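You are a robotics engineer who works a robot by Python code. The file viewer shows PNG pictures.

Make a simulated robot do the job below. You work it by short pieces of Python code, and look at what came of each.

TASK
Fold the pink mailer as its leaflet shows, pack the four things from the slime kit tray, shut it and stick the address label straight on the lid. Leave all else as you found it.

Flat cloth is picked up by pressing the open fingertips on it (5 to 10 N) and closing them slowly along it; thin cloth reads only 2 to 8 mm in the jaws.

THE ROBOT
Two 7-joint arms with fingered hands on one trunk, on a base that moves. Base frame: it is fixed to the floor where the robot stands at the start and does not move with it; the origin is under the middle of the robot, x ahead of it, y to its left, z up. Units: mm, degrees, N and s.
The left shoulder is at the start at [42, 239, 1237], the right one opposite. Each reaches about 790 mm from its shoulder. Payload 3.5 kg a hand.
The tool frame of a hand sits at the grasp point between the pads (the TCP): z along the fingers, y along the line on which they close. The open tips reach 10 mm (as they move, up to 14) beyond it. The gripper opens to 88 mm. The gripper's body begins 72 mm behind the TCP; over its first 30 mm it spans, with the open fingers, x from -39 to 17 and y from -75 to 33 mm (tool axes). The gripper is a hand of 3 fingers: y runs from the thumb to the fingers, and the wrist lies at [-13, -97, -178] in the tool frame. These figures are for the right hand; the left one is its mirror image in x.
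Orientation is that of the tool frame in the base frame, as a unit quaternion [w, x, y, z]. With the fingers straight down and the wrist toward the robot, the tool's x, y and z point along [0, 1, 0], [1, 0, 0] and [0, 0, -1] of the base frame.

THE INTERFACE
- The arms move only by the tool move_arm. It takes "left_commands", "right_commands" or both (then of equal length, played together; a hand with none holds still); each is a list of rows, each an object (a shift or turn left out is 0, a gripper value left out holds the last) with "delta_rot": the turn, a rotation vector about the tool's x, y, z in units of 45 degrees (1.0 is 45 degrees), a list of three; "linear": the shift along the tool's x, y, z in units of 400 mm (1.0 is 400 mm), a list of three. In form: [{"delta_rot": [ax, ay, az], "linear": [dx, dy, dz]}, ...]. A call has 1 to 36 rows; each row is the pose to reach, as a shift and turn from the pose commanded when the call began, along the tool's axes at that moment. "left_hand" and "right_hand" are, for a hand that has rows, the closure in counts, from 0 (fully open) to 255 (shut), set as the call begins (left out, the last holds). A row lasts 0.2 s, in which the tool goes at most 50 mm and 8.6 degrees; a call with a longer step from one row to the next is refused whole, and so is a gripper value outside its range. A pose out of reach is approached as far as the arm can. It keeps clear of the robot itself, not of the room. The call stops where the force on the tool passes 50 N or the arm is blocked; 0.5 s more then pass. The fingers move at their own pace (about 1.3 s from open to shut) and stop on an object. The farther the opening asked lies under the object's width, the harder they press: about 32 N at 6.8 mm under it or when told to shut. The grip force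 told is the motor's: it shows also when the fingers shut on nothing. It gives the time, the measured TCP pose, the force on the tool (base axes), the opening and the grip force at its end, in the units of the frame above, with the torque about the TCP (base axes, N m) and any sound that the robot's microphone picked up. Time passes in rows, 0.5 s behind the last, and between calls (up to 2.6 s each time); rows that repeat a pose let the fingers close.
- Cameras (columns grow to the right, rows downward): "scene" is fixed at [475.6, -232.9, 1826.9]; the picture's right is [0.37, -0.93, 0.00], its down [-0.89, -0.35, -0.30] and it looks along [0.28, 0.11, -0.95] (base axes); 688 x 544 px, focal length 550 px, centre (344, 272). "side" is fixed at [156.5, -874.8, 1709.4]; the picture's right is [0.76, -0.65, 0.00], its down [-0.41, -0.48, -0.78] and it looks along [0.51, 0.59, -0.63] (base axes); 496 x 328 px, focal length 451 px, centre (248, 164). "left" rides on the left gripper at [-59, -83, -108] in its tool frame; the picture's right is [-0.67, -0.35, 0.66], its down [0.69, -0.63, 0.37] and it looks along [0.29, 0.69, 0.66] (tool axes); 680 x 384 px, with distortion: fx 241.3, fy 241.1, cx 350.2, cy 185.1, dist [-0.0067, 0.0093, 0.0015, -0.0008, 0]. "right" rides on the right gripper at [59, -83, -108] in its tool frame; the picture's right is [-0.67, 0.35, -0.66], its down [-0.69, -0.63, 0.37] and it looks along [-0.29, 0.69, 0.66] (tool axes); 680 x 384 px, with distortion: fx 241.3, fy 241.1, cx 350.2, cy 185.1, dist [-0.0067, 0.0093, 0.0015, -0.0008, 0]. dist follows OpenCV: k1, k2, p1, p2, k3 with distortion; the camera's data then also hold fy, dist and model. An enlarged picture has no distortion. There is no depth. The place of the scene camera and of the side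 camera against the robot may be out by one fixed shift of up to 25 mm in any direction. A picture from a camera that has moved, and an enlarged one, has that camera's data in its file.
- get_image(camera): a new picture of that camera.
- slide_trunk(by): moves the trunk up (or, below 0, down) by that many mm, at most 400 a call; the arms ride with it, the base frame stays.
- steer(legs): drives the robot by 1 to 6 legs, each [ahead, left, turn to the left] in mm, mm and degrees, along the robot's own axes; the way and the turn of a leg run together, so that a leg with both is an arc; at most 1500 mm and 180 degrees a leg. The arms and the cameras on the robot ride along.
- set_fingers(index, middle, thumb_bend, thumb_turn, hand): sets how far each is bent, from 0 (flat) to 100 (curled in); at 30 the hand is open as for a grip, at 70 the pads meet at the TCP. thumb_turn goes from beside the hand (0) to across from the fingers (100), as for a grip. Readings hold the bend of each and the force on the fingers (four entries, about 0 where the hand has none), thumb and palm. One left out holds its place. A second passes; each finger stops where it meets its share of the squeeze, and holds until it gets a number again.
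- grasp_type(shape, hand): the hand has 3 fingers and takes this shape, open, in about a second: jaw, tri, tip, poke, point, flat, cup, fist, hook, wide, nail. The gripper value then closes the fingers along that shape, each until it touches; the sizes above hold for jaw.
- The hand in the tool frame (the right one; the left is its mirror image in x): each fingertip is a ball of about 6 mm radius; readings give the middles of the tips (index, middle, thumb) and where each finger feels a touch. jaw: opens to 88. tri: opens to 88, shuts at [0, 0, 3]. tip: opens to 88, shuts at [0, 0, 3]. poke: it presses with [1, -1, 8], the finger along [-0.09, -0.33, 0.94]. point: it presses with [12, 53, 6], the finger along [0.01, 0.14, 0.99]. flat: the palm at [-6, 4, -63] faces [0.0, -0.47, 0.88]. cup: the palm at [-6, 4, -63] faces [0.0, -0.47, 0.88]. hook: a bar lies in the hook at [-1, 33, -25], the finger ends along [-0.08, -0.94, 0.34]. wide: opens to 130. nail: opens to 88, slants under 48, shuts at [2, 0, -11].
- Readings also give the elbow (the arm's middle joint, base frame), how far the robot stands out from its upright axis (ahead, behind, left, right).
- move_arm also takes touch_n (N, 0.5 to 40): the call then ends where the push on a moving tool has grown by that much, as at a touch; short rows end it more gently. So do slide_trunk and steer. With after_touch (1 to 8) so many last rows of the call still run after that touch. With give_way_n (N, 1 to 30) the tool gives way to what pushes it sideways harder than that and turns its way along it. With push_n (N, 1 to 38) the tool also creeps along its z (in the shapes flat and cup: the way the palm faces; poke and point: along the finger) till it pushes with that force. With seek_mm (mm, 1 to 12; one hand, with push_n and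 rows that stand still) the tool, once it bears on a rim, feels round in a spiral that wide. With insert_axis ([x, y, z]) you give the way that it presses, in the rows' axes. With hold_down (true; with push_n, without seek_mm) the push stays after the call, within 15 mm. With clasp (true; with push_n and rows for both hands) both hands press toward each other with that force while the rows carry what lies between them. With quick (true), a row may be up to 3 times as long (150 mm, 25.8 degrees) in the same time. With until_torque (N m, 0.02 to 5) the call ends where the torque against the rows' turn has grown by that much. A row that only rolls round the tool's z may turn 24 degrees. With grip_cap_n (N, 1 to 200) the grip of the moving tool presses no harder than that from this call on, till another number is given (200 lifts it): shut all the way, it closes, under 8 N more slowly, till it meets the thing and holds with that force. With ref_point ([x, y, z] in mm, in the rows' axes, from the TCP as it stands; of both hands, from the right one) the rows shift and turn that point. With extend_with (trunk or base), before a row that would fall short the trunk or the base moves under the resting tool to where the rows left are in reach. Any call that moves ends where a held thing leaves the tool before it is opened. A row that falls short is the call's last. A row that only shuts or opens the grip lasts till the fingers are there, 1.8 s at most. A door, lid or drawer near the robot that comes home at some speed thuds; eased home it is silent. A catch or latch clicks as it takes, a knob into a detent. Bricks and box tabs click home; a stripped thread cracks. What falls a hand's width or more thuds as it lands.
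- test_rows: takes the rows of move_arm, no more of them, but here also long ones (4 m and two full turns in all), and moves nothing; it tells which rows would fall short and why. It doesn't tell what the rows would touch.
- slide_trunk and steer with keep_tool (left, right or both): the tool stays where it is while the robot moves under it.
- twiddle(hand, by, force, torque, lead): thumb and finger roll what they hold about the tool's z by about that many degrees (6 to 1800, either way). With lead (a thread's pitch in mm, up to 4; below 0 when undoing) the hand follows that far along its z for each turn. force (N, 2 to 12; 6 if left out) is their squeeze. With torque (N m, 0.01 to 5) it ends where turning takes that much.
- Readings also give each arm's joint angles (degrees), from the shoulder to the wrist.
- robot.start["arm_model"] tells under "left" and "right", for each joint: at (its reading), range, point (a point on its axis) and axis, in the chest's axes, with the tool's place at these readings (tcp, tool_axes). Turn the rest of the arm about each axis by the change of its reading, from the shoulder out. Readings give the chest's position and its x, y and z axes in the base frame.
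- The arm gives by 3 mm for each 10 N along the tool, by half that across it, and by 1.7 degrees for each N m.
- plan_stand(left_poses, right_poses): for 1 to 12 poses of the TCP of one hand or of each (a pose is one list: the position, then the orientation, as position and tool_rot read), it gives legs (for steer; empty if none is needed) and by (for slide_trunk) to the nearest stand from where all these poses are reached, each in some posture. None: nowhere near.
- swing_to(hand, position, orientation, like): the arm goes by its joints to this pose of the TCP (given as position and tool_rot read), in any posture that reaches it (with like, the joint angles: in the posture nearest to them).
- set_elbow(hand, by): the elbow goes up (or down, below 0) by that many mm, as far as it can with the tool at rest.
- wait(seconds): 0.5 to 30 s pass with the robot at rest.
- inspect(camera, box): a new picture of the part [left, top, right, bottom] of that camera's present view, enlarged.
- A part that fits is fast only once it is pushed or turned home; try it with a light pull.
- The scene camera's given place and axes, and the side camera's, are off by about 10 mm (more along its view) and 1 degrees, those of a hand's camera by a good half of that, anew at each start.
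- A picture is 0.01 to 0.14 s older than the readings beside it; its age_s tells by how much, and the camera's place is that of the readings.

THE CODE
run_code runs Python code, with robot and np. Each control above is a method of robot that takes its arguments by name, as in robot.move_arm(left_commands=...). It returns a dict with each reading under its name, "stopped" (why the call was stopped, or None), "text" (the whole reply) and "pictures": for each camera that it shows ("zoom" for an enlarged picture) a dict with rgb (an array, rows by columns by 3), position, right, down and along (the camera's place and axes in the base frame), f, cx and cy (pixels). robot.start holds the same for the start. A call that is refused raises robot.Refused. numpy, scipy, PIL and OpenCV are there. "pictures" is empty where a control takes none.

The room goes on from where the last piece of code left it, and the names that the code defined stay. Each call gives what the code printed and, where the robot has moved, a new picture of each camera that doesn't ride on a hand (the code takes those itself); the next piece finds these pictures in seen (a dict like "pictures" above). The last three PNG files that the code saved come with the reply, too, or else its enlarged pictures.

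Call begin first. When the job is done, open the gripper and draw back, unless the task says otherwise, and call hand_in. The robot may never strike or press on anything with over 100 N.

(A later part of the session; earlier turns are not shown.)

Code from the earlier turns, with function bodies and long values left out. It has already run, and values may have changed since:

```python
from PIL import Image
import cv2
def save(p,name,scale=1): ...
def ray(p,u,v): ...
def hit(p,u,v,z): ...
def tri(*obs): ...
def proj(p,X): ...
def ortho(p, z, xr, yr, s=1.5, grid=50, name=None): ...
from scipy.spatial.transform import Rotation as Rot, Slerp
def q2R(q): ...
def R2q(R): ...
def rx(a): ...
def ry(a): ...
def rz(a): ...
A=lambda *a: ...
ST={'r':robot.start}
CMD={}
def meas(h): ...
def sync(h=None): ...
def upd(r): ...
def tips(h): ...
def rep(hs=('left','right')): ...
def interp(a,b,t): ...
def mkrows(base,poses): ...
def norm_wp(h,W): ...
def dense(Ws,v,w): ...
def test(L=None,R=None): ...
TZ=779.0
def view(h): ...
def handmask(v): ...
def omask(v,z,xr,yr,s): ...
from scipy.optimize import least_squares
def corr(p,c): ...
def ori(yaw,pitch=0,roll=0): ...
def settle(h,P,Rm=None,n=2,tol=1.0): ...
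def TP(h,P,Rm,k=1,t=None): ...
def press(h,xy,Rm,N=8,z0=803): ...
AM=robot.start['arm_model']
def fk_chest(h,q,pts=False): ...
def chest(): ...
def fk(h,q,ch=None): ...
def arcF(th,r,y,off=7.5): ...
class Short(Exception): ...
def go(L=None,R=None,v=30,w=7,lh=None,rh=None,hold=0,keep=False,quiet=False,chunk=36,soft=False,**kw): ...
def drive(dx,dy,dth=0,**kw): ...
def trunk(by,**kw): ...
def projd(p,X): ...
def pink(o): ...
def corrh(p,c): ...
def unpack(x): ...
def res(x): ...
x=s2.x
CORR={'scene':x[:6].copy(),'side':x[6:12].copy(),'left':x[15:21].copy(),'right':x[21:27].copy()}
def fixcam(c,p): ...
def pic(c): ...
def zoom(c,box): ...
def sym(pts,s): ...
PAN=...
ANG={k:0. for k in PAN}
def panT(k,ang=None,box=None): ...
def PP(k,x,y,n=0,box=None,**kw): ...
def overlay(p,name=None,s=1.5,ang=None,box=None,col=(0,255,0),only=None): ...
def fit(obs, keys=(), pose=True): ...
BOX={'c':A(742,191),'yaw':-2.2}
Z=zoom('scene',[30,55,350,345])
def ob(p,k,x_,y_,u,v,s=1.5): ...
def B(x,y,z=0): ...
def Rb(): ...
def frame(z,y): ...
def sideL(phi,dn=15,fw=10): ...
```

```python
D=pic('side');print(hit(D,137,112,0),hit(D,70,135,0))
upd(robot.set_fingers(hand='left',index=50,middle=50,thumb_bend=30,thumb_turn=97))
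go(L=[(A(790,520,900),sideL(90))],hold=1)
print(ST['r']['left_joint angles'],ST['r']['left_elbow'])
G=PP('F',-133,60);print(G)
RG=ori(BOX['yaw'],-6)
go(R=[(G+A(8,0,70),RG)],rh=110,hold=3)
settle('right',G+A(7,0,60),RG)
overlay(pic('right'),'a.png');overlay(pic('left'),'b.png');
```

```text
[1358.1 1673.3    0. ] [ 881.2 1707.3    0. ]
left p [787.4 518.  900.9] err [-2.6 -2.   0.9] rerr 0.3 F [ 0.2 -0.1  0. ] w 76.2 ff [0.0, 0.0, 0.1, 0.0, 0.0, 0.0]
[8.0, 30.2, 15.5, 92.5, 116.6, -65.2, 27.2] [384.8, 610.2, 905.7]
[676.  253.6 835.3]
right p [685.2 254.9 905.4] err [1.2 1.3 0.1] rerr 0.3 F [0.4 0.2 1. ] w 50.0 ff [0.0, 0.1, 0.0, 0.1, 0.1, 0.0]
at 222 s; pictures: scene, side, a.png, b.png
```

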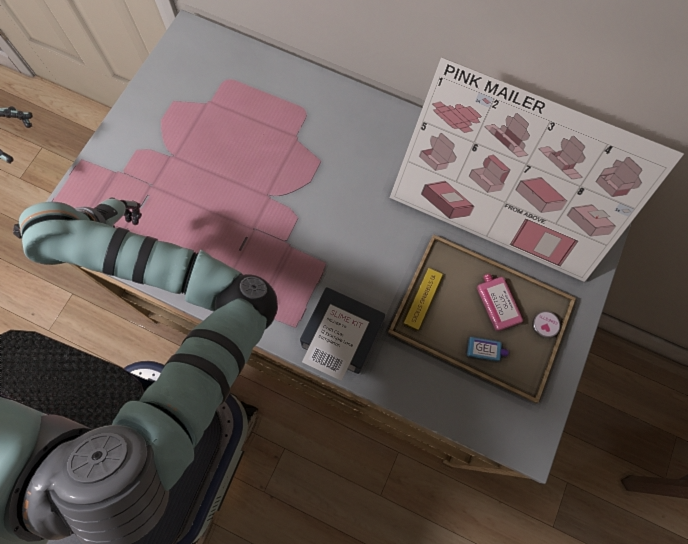

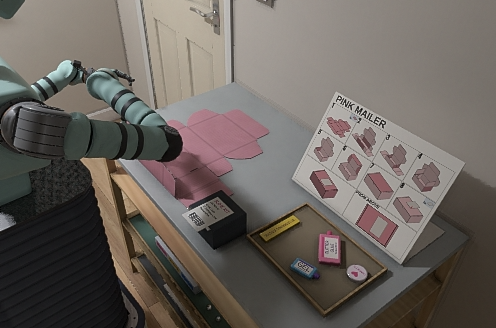

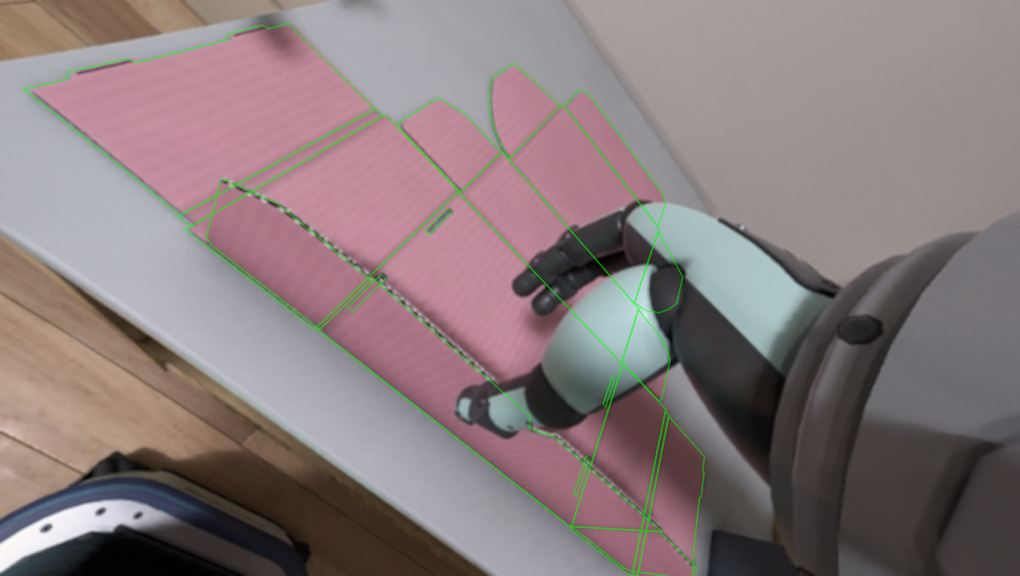

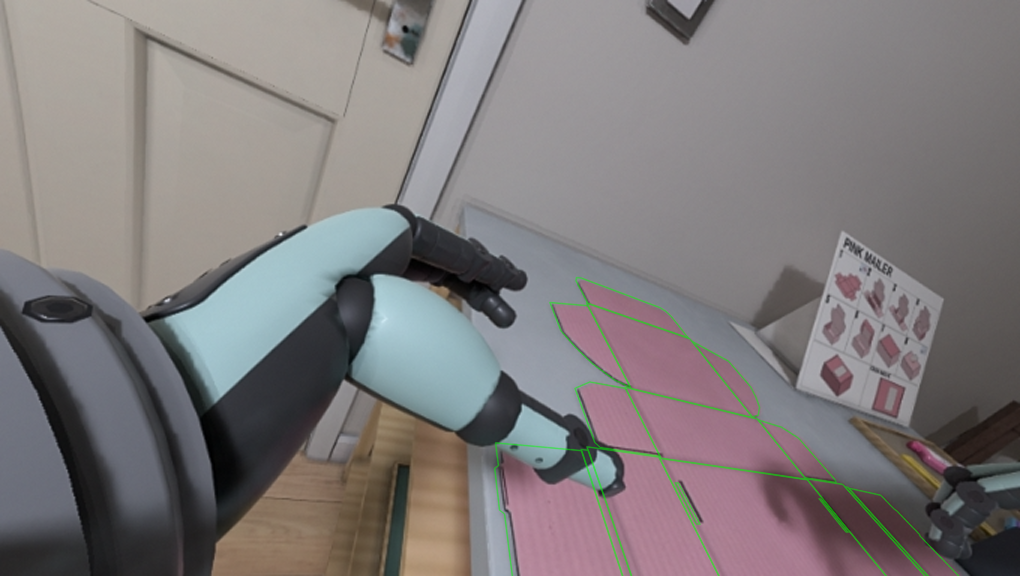

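```python
MT=A(0,.76,.65);MT/=np.linalg.norm(MT);NT=A(0,-MT[2],MT[1])
def mn(m,n):
    m=np.array(m,float);m/=np.linalg.norm(m);n=np.array(n,float);n=n-m*(n@m);n/=np.linalg.norm(n)
    return np.array([m,n,np.cross(m,n)]).T@np.array([MT,NT,np.cross(MT,NT)])
def sind(a): return np.sin(np.radians(a))
def cosd(a): return np.cos(np.radians(a))
upd(robot.grasp_type(shape='flat',hand='left'))
upd(robot.set_fingers(hand='left',index=15,middle=15))
print(ST['r']['left_fingertips'])
def RK(th,dn=10,fw=8): return mn(Rb()@rz(fw)@A(0,-cosd(dn),-sind(dn)),Rb()@A(-sind(th),0,cosd(th)))
def arcK(th,r=60,y=92,off=7.5): return B(77+r*cosd(th)+off*sind(th),y,1+r*sind(th)-off*cosd(th))
pathK=[TP('left',B(120,270,110),RK(60,15,25)),TP('left',B(135,240,45),RK(20)),TP('left',B(135,92,40),RK(20))]+[TP('left',arcK(t),RK(min(t,105))) for t in (50,70,90,110,125)]
test(L=pathK)
go(R=(G,RG),v=10,hold=1);settle('right',G,RG,1)
go(R=(G,RG),rh=255,grip_cap_n=20,hold=4)
print(ST['r']['right_gripper_force'],ST['r'].get('right_touch'))
```

```text
[[-6.7, 67.5, -8.0], [8.3, 70.8, -1.8], [-34.0, 46.8, -39.7]]
left hand would fall short: row 2, 3, 4 (row 2: the arm is stretched; short by 41.0 mm and 23.0 degrees; another posture of the arm reaches the last pose; with extend_with the robot looks for a place from which the rows are in reach)
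left fingertips at the last pose, as now bent (base frame): [[791.0, 284.0, 850.0], [794.0, 281.0, 833.0], [791.0, 314.0, 884.0]]
right p [676.9 251.1 834.7] err [ 0.9 -2.5 -0.6] rerr 0.2 F [-0.8 -0.3  0.1] w 50.0 ff [0.0, 0.0, 0.1, 0.0, 0.0, 0.0]
right p [676.3 253.3 835.3] err [ 0.3 -0.3 -0. ] rerr 0.5 F [0.3 0.1 0.4] w 12.9 ff [0.0, 0.0, 0.0, 0.0, 0.1, 0.0]
0.0 None
at 228 s; pictures: scene, side
```

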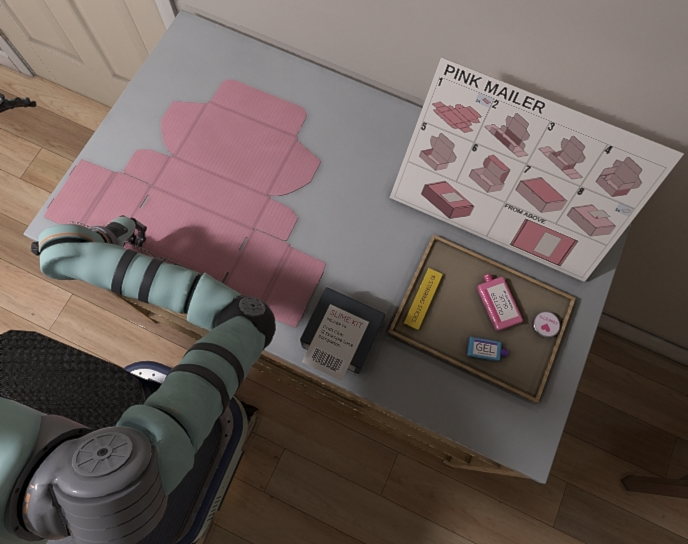

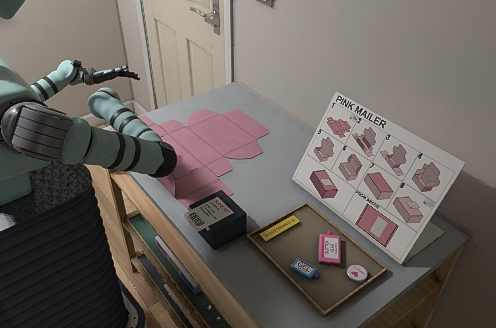

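```python
def pl(ps): return [[float(x) for x in p]+R2q(R_) for p,R_ in ps]
old=dict(BOX);BOX['c']=A(712,200)
pathK=[TP('left',B(120,270,110),RK(60,15,25)),TP('left',B(135,240,45),RK(20)),TP('left',B(135,92,40),RK(20))]+[TP('left',arcK(t),RK(min(t,105))) for t in (50,70,90,110,125)]
rp=[(G,RG),(G+A(-30,0,80),rx(10)@ori(0,15)),(B(-20,0,10),ori(25))]
r=robot.plan_stand(left_poses=pl(pathK),right_poses=pl(rp));print(r['text'])
test(L=pathK)
BOX.update(old)
def ik(h,P,Rm,q0,ch=None,elbow=None):
    lo,hi=np.array(AM[h]['range']).T
    def f(q):
        p,R_,J=fk(h,q,ch);o=np.r_[p-P,Rot.from_matrix(R_.T@Rm).as_rotvec()*200,(q-q0)*.003]
        return o if elbow is None else np.r_[o,(J[3,2]-elbow)*.02]
    s_=least_squares(f,np.clip(q0,lo+1,hi-1),bounds=(lo,hi),max_nfev=60);return s_.x,np.linalg.norm(s_.fun[:6])
def stand(x,y,hd=0,z=1163):
    pit=3.5+(1234-z)*3.8/71
    return A(x,y,z)+rz(hd)@A(-5+(1234-z)*19/71,0,0),rz(hd)@ry(pit)
for st in [(292,216,0,1163),(292,216,0,1080),(310,300,0,1080),(310,330,-15,1080)]:
    q=np.array(ST['r']['left_joint angles']);print(st)
    for P,Rm in pathK:
        q,e=ik('left',P,Rm,q,stand(*st));print('  ',q,'%.1f'%e,fk('left',q,stand(*st))[2][3])
```

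```text
legs: [[0.0, 75.0, 0.0], [0.0, 0.0, -15.0]]
by: -100.0
left hand would fall short: row 2, 3 (row 2: the arm is stretched; short by 24.0 mm and 13.0 degrees; another posture of the arm reaches the last pose; with extend_with the robot looks for a place from which the rows are in reach)
left fingertips at the last pose, as now bent (base frame): [[761.0, 293.0, 850.0], [764.0, 290.0, 833.0], [761.0, 323.0, 884.0]]
(292, 216, 0, 1163)
   [  29.3   34.7    8.8   64.2  146.5 -111.9   68.5] 0.0 [492.  615.6 944.8]
   [  52.9   29.2   12.3   10.9  149.7 -135.8   94. ] 19.9 [ 592.6  565.4 1007.2]
   [  45.7   13.8    9.1   33.2  138.2 -116.    91.2] 0.0 [568.1 497.8 950.1]
   [  44.    13.    11.2   38.1  135.3 -123.1   67.8] 0.0 [560.8 496.9 943. ]
   [  39.    11.6   12.3   51.1  133.4 -126.5   57.3] 0.0 [538.7 496.6 924.5]
   [  34.5    9.6   14.1   61.9  130.6 -130.3   45.2] 0.0 [517.2 492.1 908.9]
   [  30.4    7.3   15.8   70.1  128.2 -133.3   35.4] 0.0 [496.1 485.3 895.6]
   [  27.4    6.8   15.3   73.4  128.8 -133.6   35.9] 0.0 [481.3 485.3 888.3]
(292, 216, 0, 1080)
   [  29.2   41.1   12.4   82.5  149.8 -106.8   81.6] 0.0 [493.8 644.  869.4]
   [  43.6   33.9    6.3   48.5  164.  -128.1  113.3] 0.0 [563.  596.1 881.5]
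   [  38.6   20.     1.4   69.   142.3 -103.1  108. ] 0.0 [543.  534.  834.3]
   [  38.4   18.2    4.7   70.9  141.7 -113.9   85.7] 0.0 [541.7 526.7 831.1]
   [  36.7   17.1    6.9   77.6  140.3 -119.4   73.7] 0.0 [533.  524.5 824.9]
   [  34.2   15.3    9.3   84.6  138.5 -124.9   61.4] 0.0 [520.2 519.1 816.1]
   [  31.1   13.1   11.3   90.9  136.9 -129.1   51.9] 0.0 [503.7 512.4 806.1]
   [  28.3   12.8   11.1   93.9  137.1 -129.1   52.1] 0.0 [489.1 512.9 799.8]
(310, 300, 0, 1080)
   [ 25.5  39.5   3.6  97.9 139.3 -87.8  79.7] 0.0 [495.2 721.  854.7]
   [ 36.5  34.9  -8.8  68.8 158.9 -99.9 101.6] 0.0 [549.4 686.2 860. ]
   [ 37.9  21.  -15.4  76.9 138.9 -80.6  99.1] 0.0 [556.7 616.1 830.8]
   [ 37.3  19.4 -12.4  78.6 136.3 -90.2  76.3] 0.0 [553.5 609.9 826.9]
   [ 35.6  19.1 -10.6  84.8 132.7 -94.4  63.8] 0.0 [545.4 611.1 822.3]
   [ 33.   18.2  -8.9  91.4 128.3 -98.1  50.9] 0.0 [532.5 610.5 814.9]
   [  29.6   17.1   -7.7   97.3  124.4 -100.6   40.8] 0.0 [515.1 608.6 806. ]
   [  26.8   17.    -7.9  100.1  123.8 -100.3   40.8] 0.0 [500.7 610.4 800.4]
(310, 330, -15, 1080)
   [  2.5  45.8  18.4 110.3 141.5 -77.1  74.9] 0.0 [498.  758.2 867.9]
   [ 14.9  43.5   3.3  85.  160.5 -89.2  97.2] 0.0 [553.1 724.4 856.3]
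   [ 22.3  30.6  -7.   92.4 138.1 -70.2  97.8] 0.0 [572.1 653.5 820.7]
   [ 21.9  28.4  -4.   93.9 135.2 -80.3  75.5] 0.0 [567.7 645.8 815.3]
   [ 20.5  27.7  -2.   99.4 131.3 -84.6  63.2] 0.0 [560.4 646.4 812.4]
   [ 18.4  26.4  -0.2 105.2 126.7 -88.5  50.4] 0.0 [547.9 645.6 807.2]
   [ 15.4  24.6   1.  110.4 122.5 -91.   40.2] 0.0 [530.2 643.9 800.7]
   [ 12.7  23.8   0.7 112.7 121.5 -90.7  39.7] 0.0 [515.2 645.6 797.2]
at 229 s; pictures: scene, side
```

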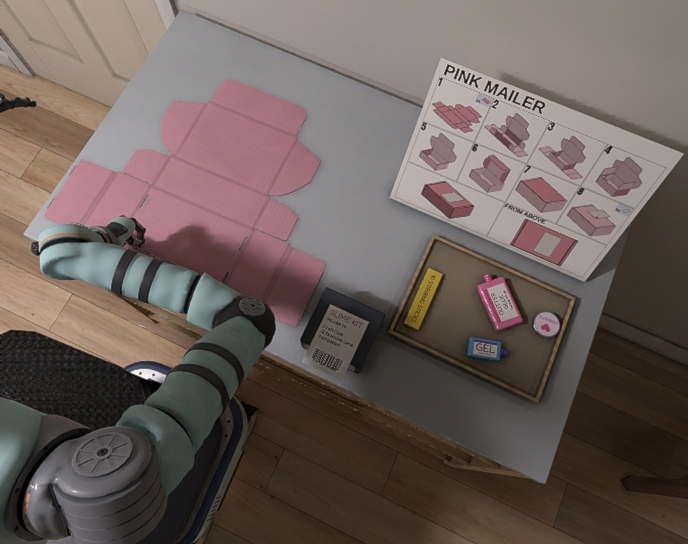

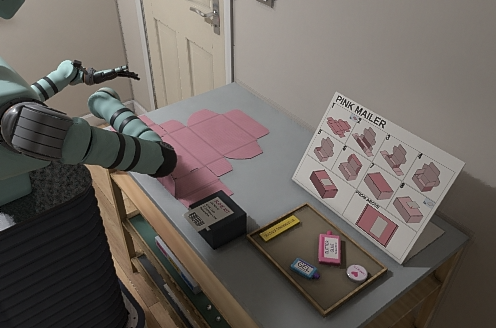

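```python
go(R=(G,RG),rh=110,hold=2,quiet=True)
go(R=(G+A(8,0,100),RG),quiet=True)
drive(5,85); trunk(-30)
go(R=[(G+A(7,0,65),RG)],hold=1)
go(R=(G,RG),v=10,hold=1);settle('right',G,RG,1)
go(R=(G,RG),rh=255,grip_cap_n=20,hold=9)
print(ST['r']['right_gripper_force'],ST['r'].get('right_touch'),ST['r']['right_elbow'])
old=dict(BOX);BOX['c']=A(715,200)
pathK=[TP('left',B(120,270,110),RK(60,15,25)),TP('left',B(135,230,45),RK(25,10,15)),TP('left',B(135,92,40),RK(20))]+[TP('left',arcK(t),RK(min(t,105))) for t in (50,70,90,110,125)]
test(L=pathK)
BOX.update(old)
```

```text
[293.7, 300.1, -0.1] None [572.0, 246.0, 520.0, 315.0]
[317.8, 301.7, 1134.2] None
right p [681.8 254.9 898. ] err [-1.2  1.3 -2.3] rerr 0.4 F [ 0.3 -0.4 -0.6] w 48.9 ff [0.1, 0.0, 0.0, 0.1, 0.0, 0.0]
right p [676.6 254.1 838.8] err [0.6 0.5 3.5] rerr 0.3 F [ 0.3 -0.7 -0.5] w 48.9 ff [0.0, 0.0, 0.0, 0.0, 0.0, 0.0]
right p [676.6 252.  835.3] err [ 0.6 -1.6 -0. ] rerr 0.3 F [ 0.3  0.5 -0.8] w 0.0 ff [12.5, 4.8, 0.0, 0.0, 17.3, 0.1]
19.7 [[5.9, -3.5, 2.5], [-7.8, -2.4, 1.6], [0.1, -6.4, 2.4]] [668.8, -12.5, 1136.1]
every row is in reach
left fingertips at the last pose, as now bent (base frame): [[765.0, 296.0, 850.0], [768.0, 292.0, 833.0], [765.0, 326.0, 884.0]]
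at 240 s; pictures: scene, side
```

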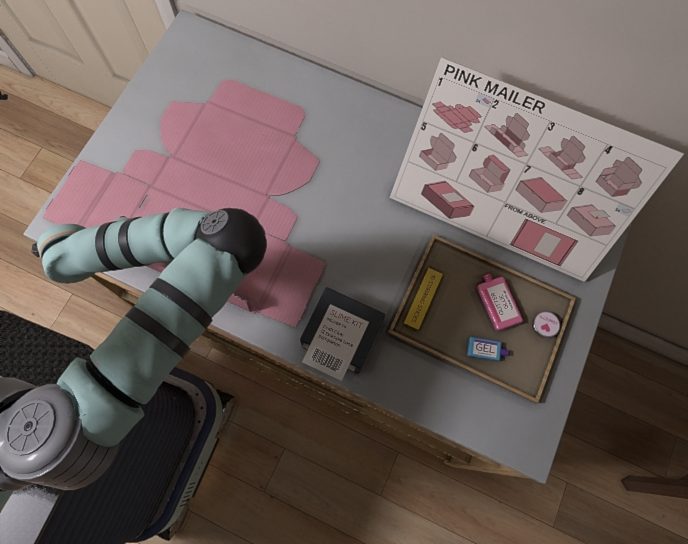

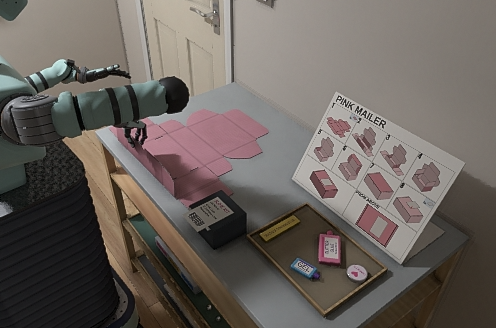

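```python
G0=meas('right')
go(L=TP('left',A(830,480,890),RK(60,15,25)),hold=1)
go(R=[(G0[0]+A(-25,10,72),rx(9)@ry(-12)@G0[1])],v=8,w=2,hold=3,keep=True)
print(ST['r']['right_mean force'],ST['r']['right_torque'],ST['r']['right_elbow'])
save(pic('left'),'a.png',1.5);save(pic('right'),'b.png',1.5);save(zoom('side',[85,60,295,240]),'c.png',2)
```

```text
left p [776.8 507.3 931.8] err [-0.6  2.3  0.7] rerr 0.2 F [-0.2 -0.2 -0.1] w 30.8 ff [0.0, 0.0, 0.0, 0.0, 0.0, 0.0]
right p [654.2 261.4 906.1] err [ 2.6 -0.6 -1.2] rerr 0.4 F [ 0.4  0.2 -0.3] w 0.0 ff [14.0, 5.7, 0.1, 0.1, 19.7, 0.1]
[0.25, 0.06, -0.36] [0.01, 0.06, 0.0] [666.5, -17.1, 1152.9]
at 245 s; pictures: scene, side, a.png, b.png, c.png
```

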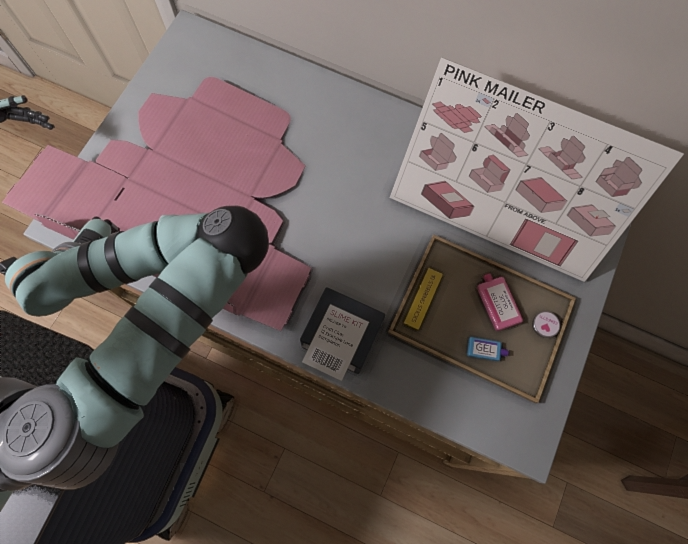

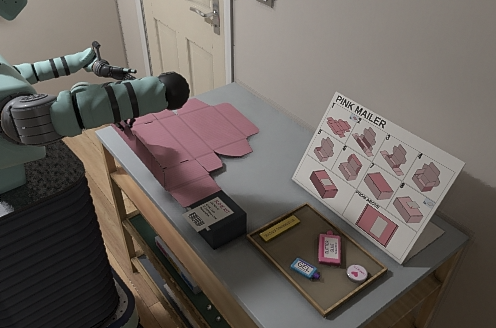

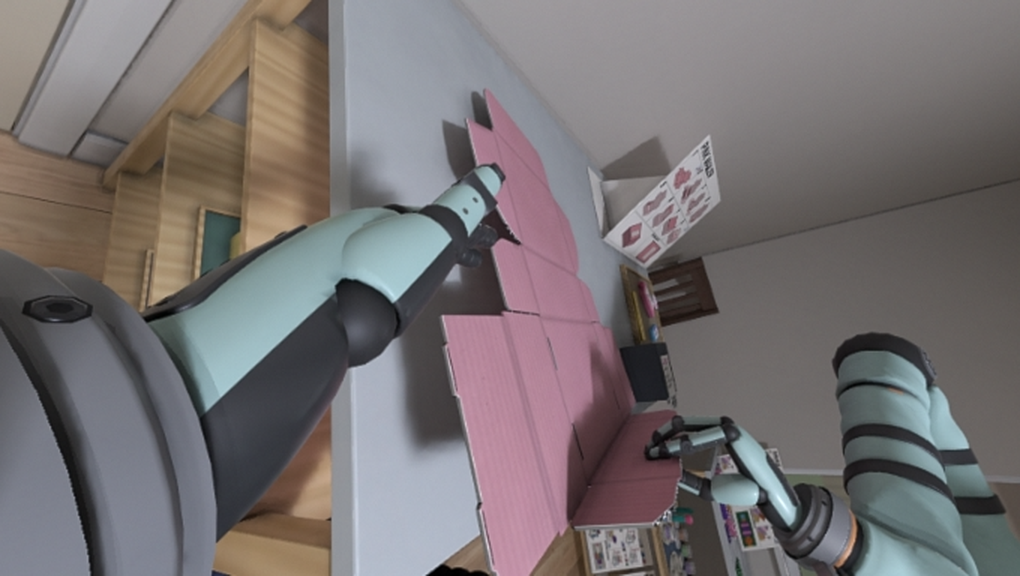

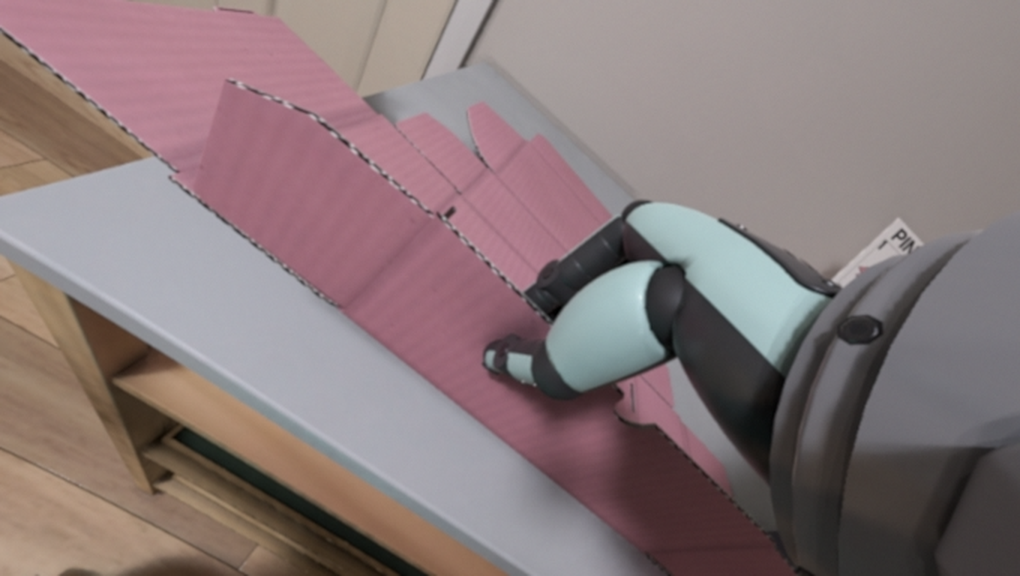

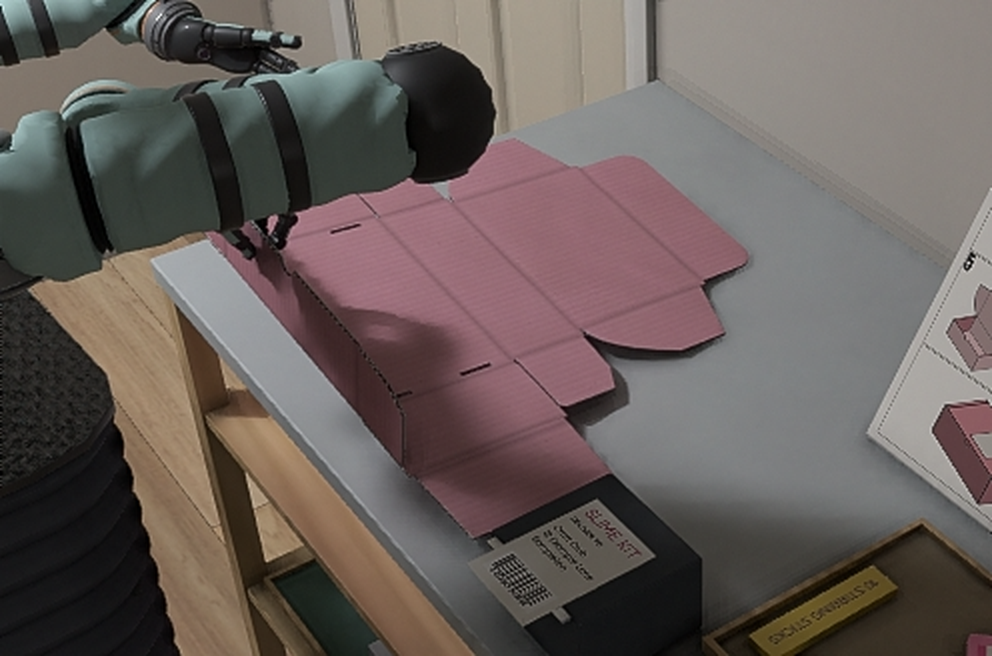

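```python
PL=pic('left');Z=zoom('scene',[0,70,200,230]);save(Z,'a.png',1.5)
ZL=zoom('left',[240,50,480,240]);save(ZL,'b.png',1.5)
```

```text
at 245 s; pictures: a.png, b.png
```

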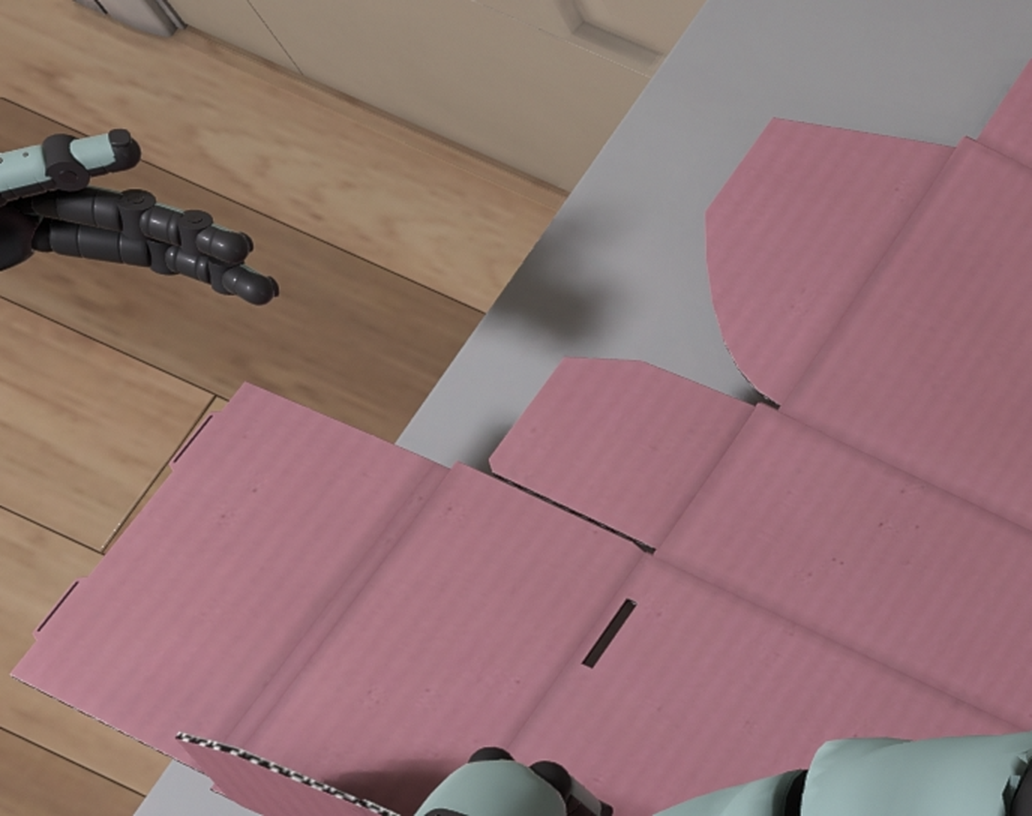

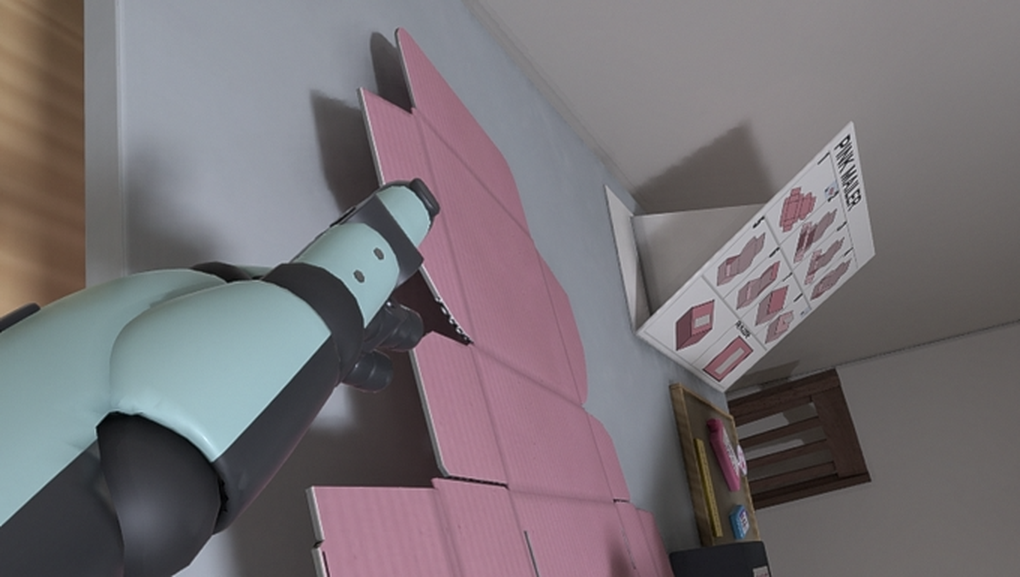

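```python
def T2(a,b,p1=None,p2=None,s=1.5): return tri((p1,a[0]/s,a[1]/s),(p2,b[0]/s,b[1]/s))
for k,a,b in [('wing corner',(773,118),(361,88)),('notch root',(778,406),(470,343)),('ear front',(490,461),(447,474)),('base corner',(653,550),(507,486)),('flap corner',(245,382),(311,487)),('outer corner',(458,462),(436,478))]:
    print(k,T2(a,b,Z,ZL))
```

```text
wing corner (array([995.7, 377.6, 830.7]), [1.5961668364003887, 1.5961668364002806])
notch root (array([878.4, 315. , 830.8]), [1.3459581226704427, 1.3459581226704243])
ear front (array([806.3, 391.8, 853.5]), [2.1205222310230747, 2.120522231023081])
base corner (array([801. , 323.7, 842.5]), [0.9610345302001652, 0.9610345302000911])
flap corner (array([798.6, 484. , 867.1]), [0.21679863467524432, 0.2167986346752772])
outer corner (array([802.8, 402.2, 854.5]), [0.4047174086464858, 0.4047174086465099])
at 245 s; pictures: none, as the robot has not moved
```

```python
p1=[TP('left',A(858,500,850),RK(35,12,22)),TP('left',A(860,430,818),RK(22,10,14)),TP('left',A(862,298,815),RK(15,9,6))]
test(L=p1)
go(L=p1[:2],v=20,hold=1)
print(tips('left'))
go(L=p1[2:],v=10,hold=1,touch_n=4)
print(tips('left'),ST['r']['left_joint angles'])
save(pic('left'),'a.png',1.5);save(zoom('scene',[0,70,250,270]),'b.png')
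```

```text
every row is in reach
left fingertips at the last pose, as now bent (base frame): [[876.0, 307.0, 819.0], [860.0, 299.0, 815.0], [902.0, 344.0, 821.0]]
left p [839.6 470.4 871.3] err [-1.6 -0.3 -2.2] rerr 0.4 F [ 0.8  0.8 -0.1] w 30.8 ff [0.0, 0.1, 0.1, 0.1, 0.0, 0.0]
[[871.9 438.2 820.4]
 [858.6 429.4 816.1]
 [893.2 479.3 826.9]]
left p [855.3 339.6 873.5] err [ 0.6 -2.5  2.9] rerr 0.3 F [0.5 0.5 0.6] w 30.8 ff [0.1, 0.1, 0.0, 0.1, 0.0, 0.0]
[[877.3 302.6 820.4]
 [862.5 295.5 817.9]
 [904.1 340.7 823.1]] [45.6, 13.8, -8.9, 45.9, 143.9, -97.5, 93.6]
at 253 s; pictures: scene, side, a.png, b.png
```

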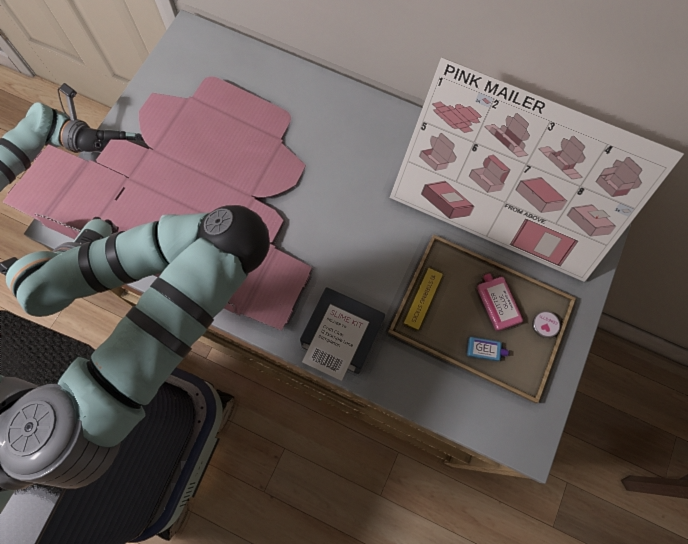

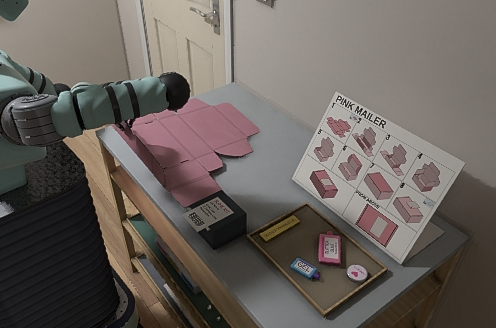

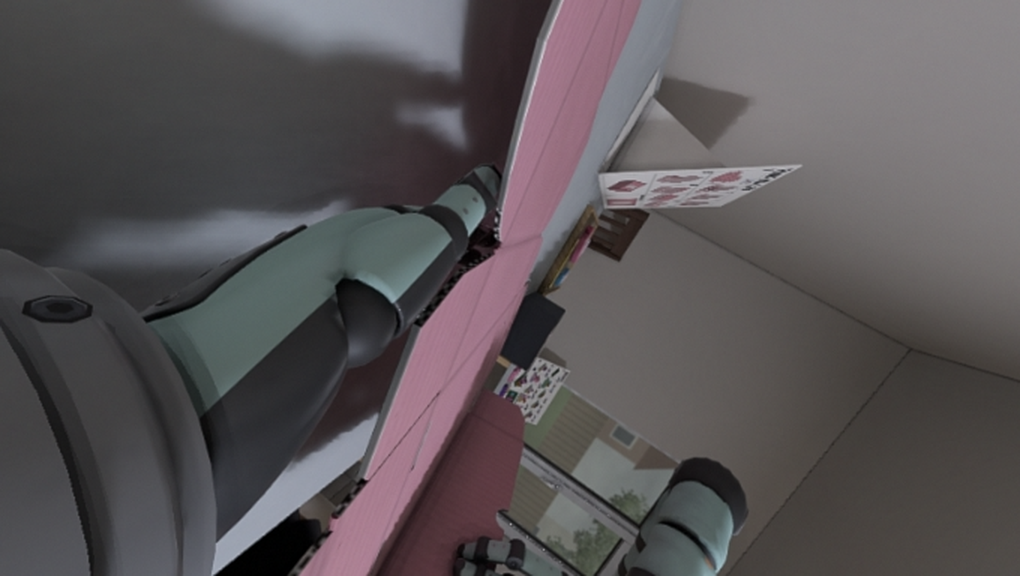

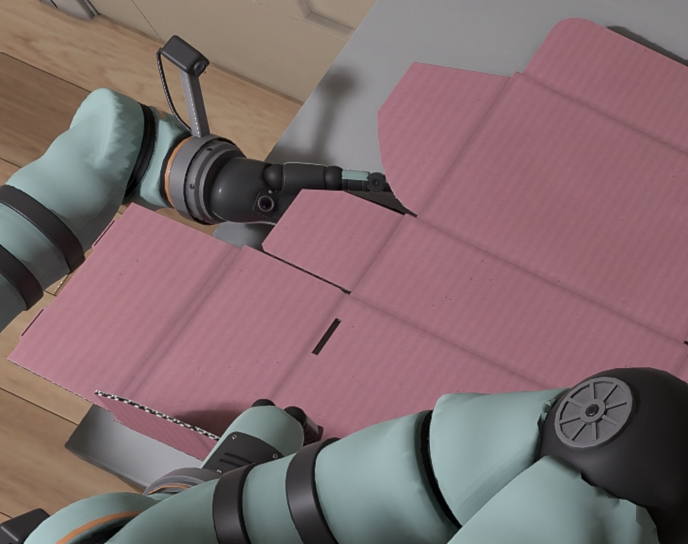

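```python
go(L=TP('left',A(850,296,813),RK(20,9,5)),v=5,hold=1)
go(R=[(G0[0]+A(-24,10,1),G0[1])],v=6,w=2,hold=3,keep=True)
print(ST['r']['right_mean force'],ST['r']['left_mean force'],ST['r']['left_finger forces'])
go(R=CMD['right'],rh=130,hold=5,keep=True)
go(R=meas('right')[0]+A(0,0,70),v=15)
save(pic('left'),'a.png',1.5);save(pic('right'),'c.png',1.5);save(zoom('scene',[0,70,340,340]),'b.png',1.5)
```

```text
left p [839.4 340.5 866.7] err [ 0.2  0.4 -1.3] rerr 0.6 F [ 0.2 -0.2  0.9] w 30.8 ff [0.0, 0.0, 0.0, 0.0, 0.1, 0.0]
right p [652.8 260.8 836.1] err [ 0.2 -1.2 -0.2] rerr 0.2 F [-0.7  0.2 -0.1] w 0.0 ff [12.6, 7.0, 0.0, 0.0, 20.0, 0.0]
[-0.04, -0.02, 0.34] [0.21, 0.15, -0.63] [1.1, 0.0, 0.1, 0.0, 0.0, 0.1]
right p [652.8 260.8 836. ] err [ 0.2 -1.2 -0.3] rerr 0.2 F [-0.4  0.3  0. ] w 42.5 ff [0.1, 0.0, 0.0, 0.1, 0.0, 0.1]
right p [652.3 261.8 905.7] err [-0.5  1.  -0.3] rerr 0.3 F [ 0.   0.3 -0.3] w 42.5 ff [0.1, 0.1, 0.1, 0.1, 0.0, 0.0]
at 264 s; pictures: scene, side, a.png, c.png, b.png
```

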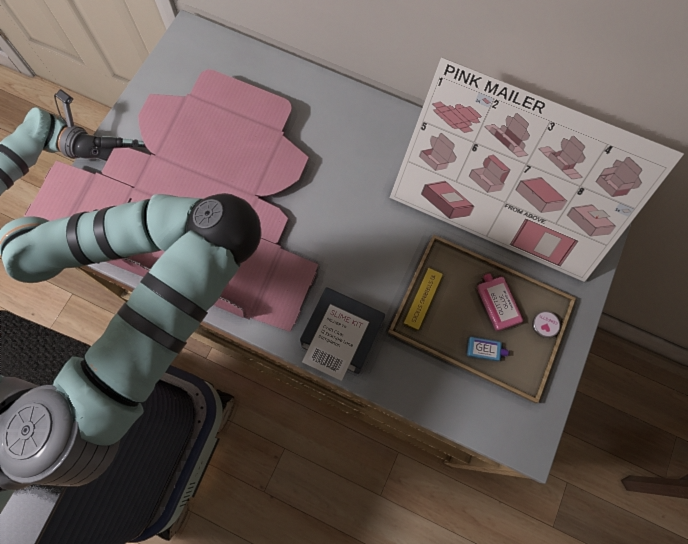

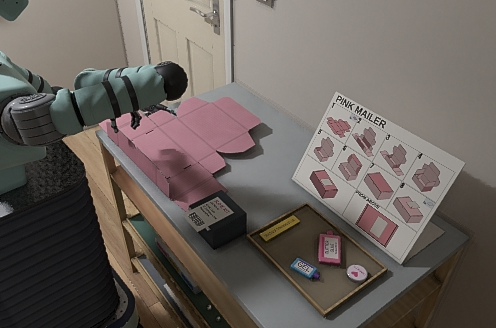

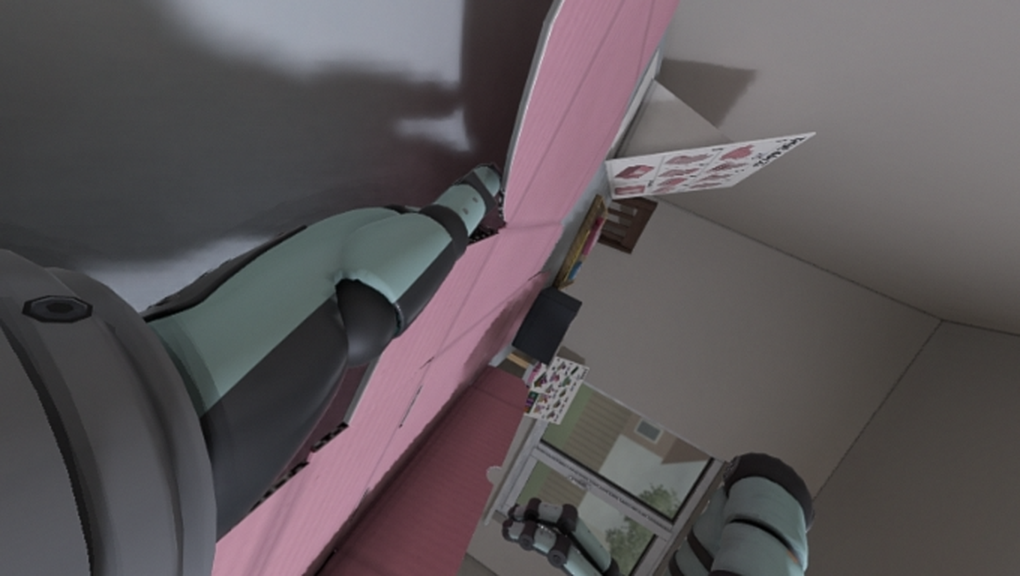

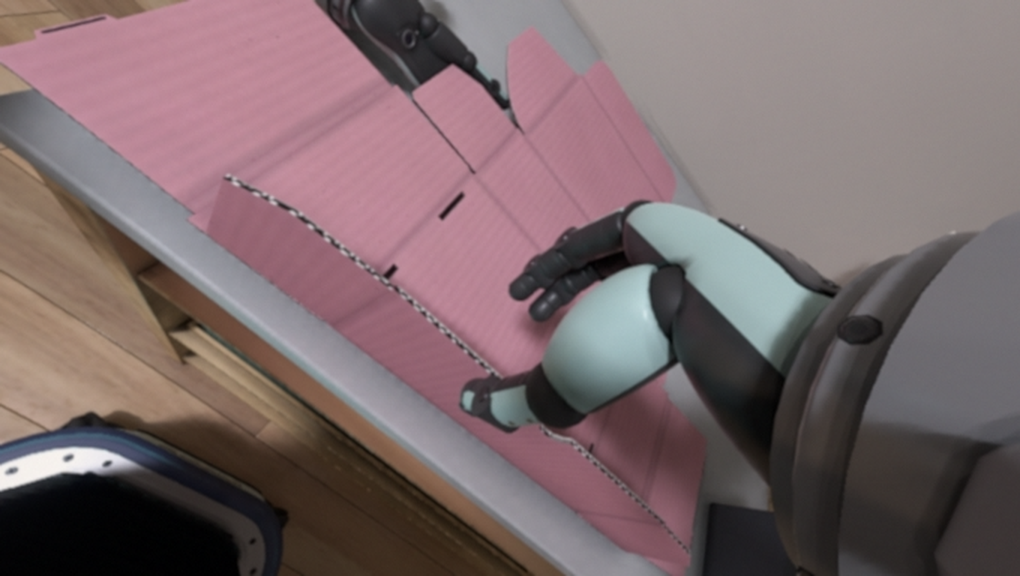

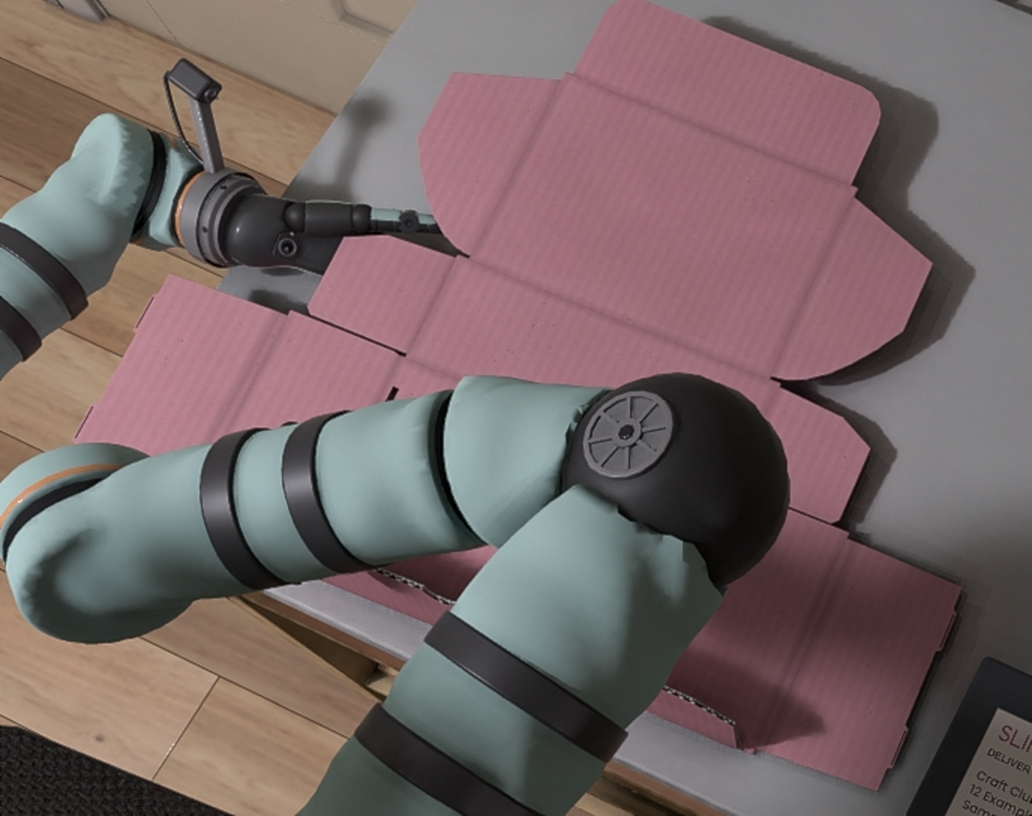

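```python
BOX={'c':A(718,200),'yaw':-2.2}
go(R=(A(700,225,930),ori(22)))
upd(robot.grasp_type(shape='poke',hand='right'))
r=upd(robot.set_elbow(hand='right',by=-120));sync('right');print(r['right_elbow'],r['right_joint angles'])
go(R=(A(708,225,830),ori(22)),v=15,hold=1)
go(R=(A(708,225,792),ori(22)),v=4,hold=1,touch_n=12)
go(R=meas('right'),hold=6,push_n=22,hold_down=True)
print(tips('right'),ST['r']['left_finger forces'],tips('left'),ST['r']['right_elbow'])
Z=zoom('scene',[0,70,340,340]);ANG.update(K=30,lid=-10)
overlay(Z,'b.png');overlay(pic('left'),'a.png');overlay(pic('right'),'c.png');
```

```text
right p [699.9 224.5 930.1] err [-0.1 -0.5  0.1] rerr 0.4 F [-0.2  0.  -0.2] w 42.5 ff [0.1, 0.0, 0.1, 0.0, 0.0, 0.0]
[605.9, -103.4, 1039.1] [63.0, 48.6, -52.0, 137.7, 81.0, -113.5, 104.0]
right p [709.  225.1 830.2] err [1.  0.1 0.2] rerr 0.3 F [ 1.7  0.  -0.5] w 0.0 ff [0.0, 0.0, 0.0, 0.0, 0.0, 0.0]
STOPPED: stopped in row 11 (right hand): the force on the tool changed by as much as was asked; the commanded pose now lies on the row's line, as far along as the tool got
right p [708.8 225.5 800. ] err [0.8 0.5 8. ] rerr 0.4 F [-0.8  1.3  3.7] w 0.0 ff [5.0, 0.1, 0.1, 0.1, 0.0, 0.1]
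right p [706.2 225.1 792.5] err [-2.6 -0.4 -7.5] rerr 0.4 F [ 2.2  1.4 15.8] w 0.0 ff [16.3, 0.0, 0.1, 0.1, 0.0, 0.1]
[[707.5 228.  789.8]
 [705.7 215.5 832.3]
 [701.  228.5 827.3]] [0.5, 4.8, 0.0, 0.0, 0.0, 0.5] [[866.  304.6 806.6]
 [849.7 297.8 801.6]
 [890.2 342.5 817. ]] [549.9, -103.8, 954.4]
at 275 s; pictures: scene, side, b.png, a.png, c.png
```

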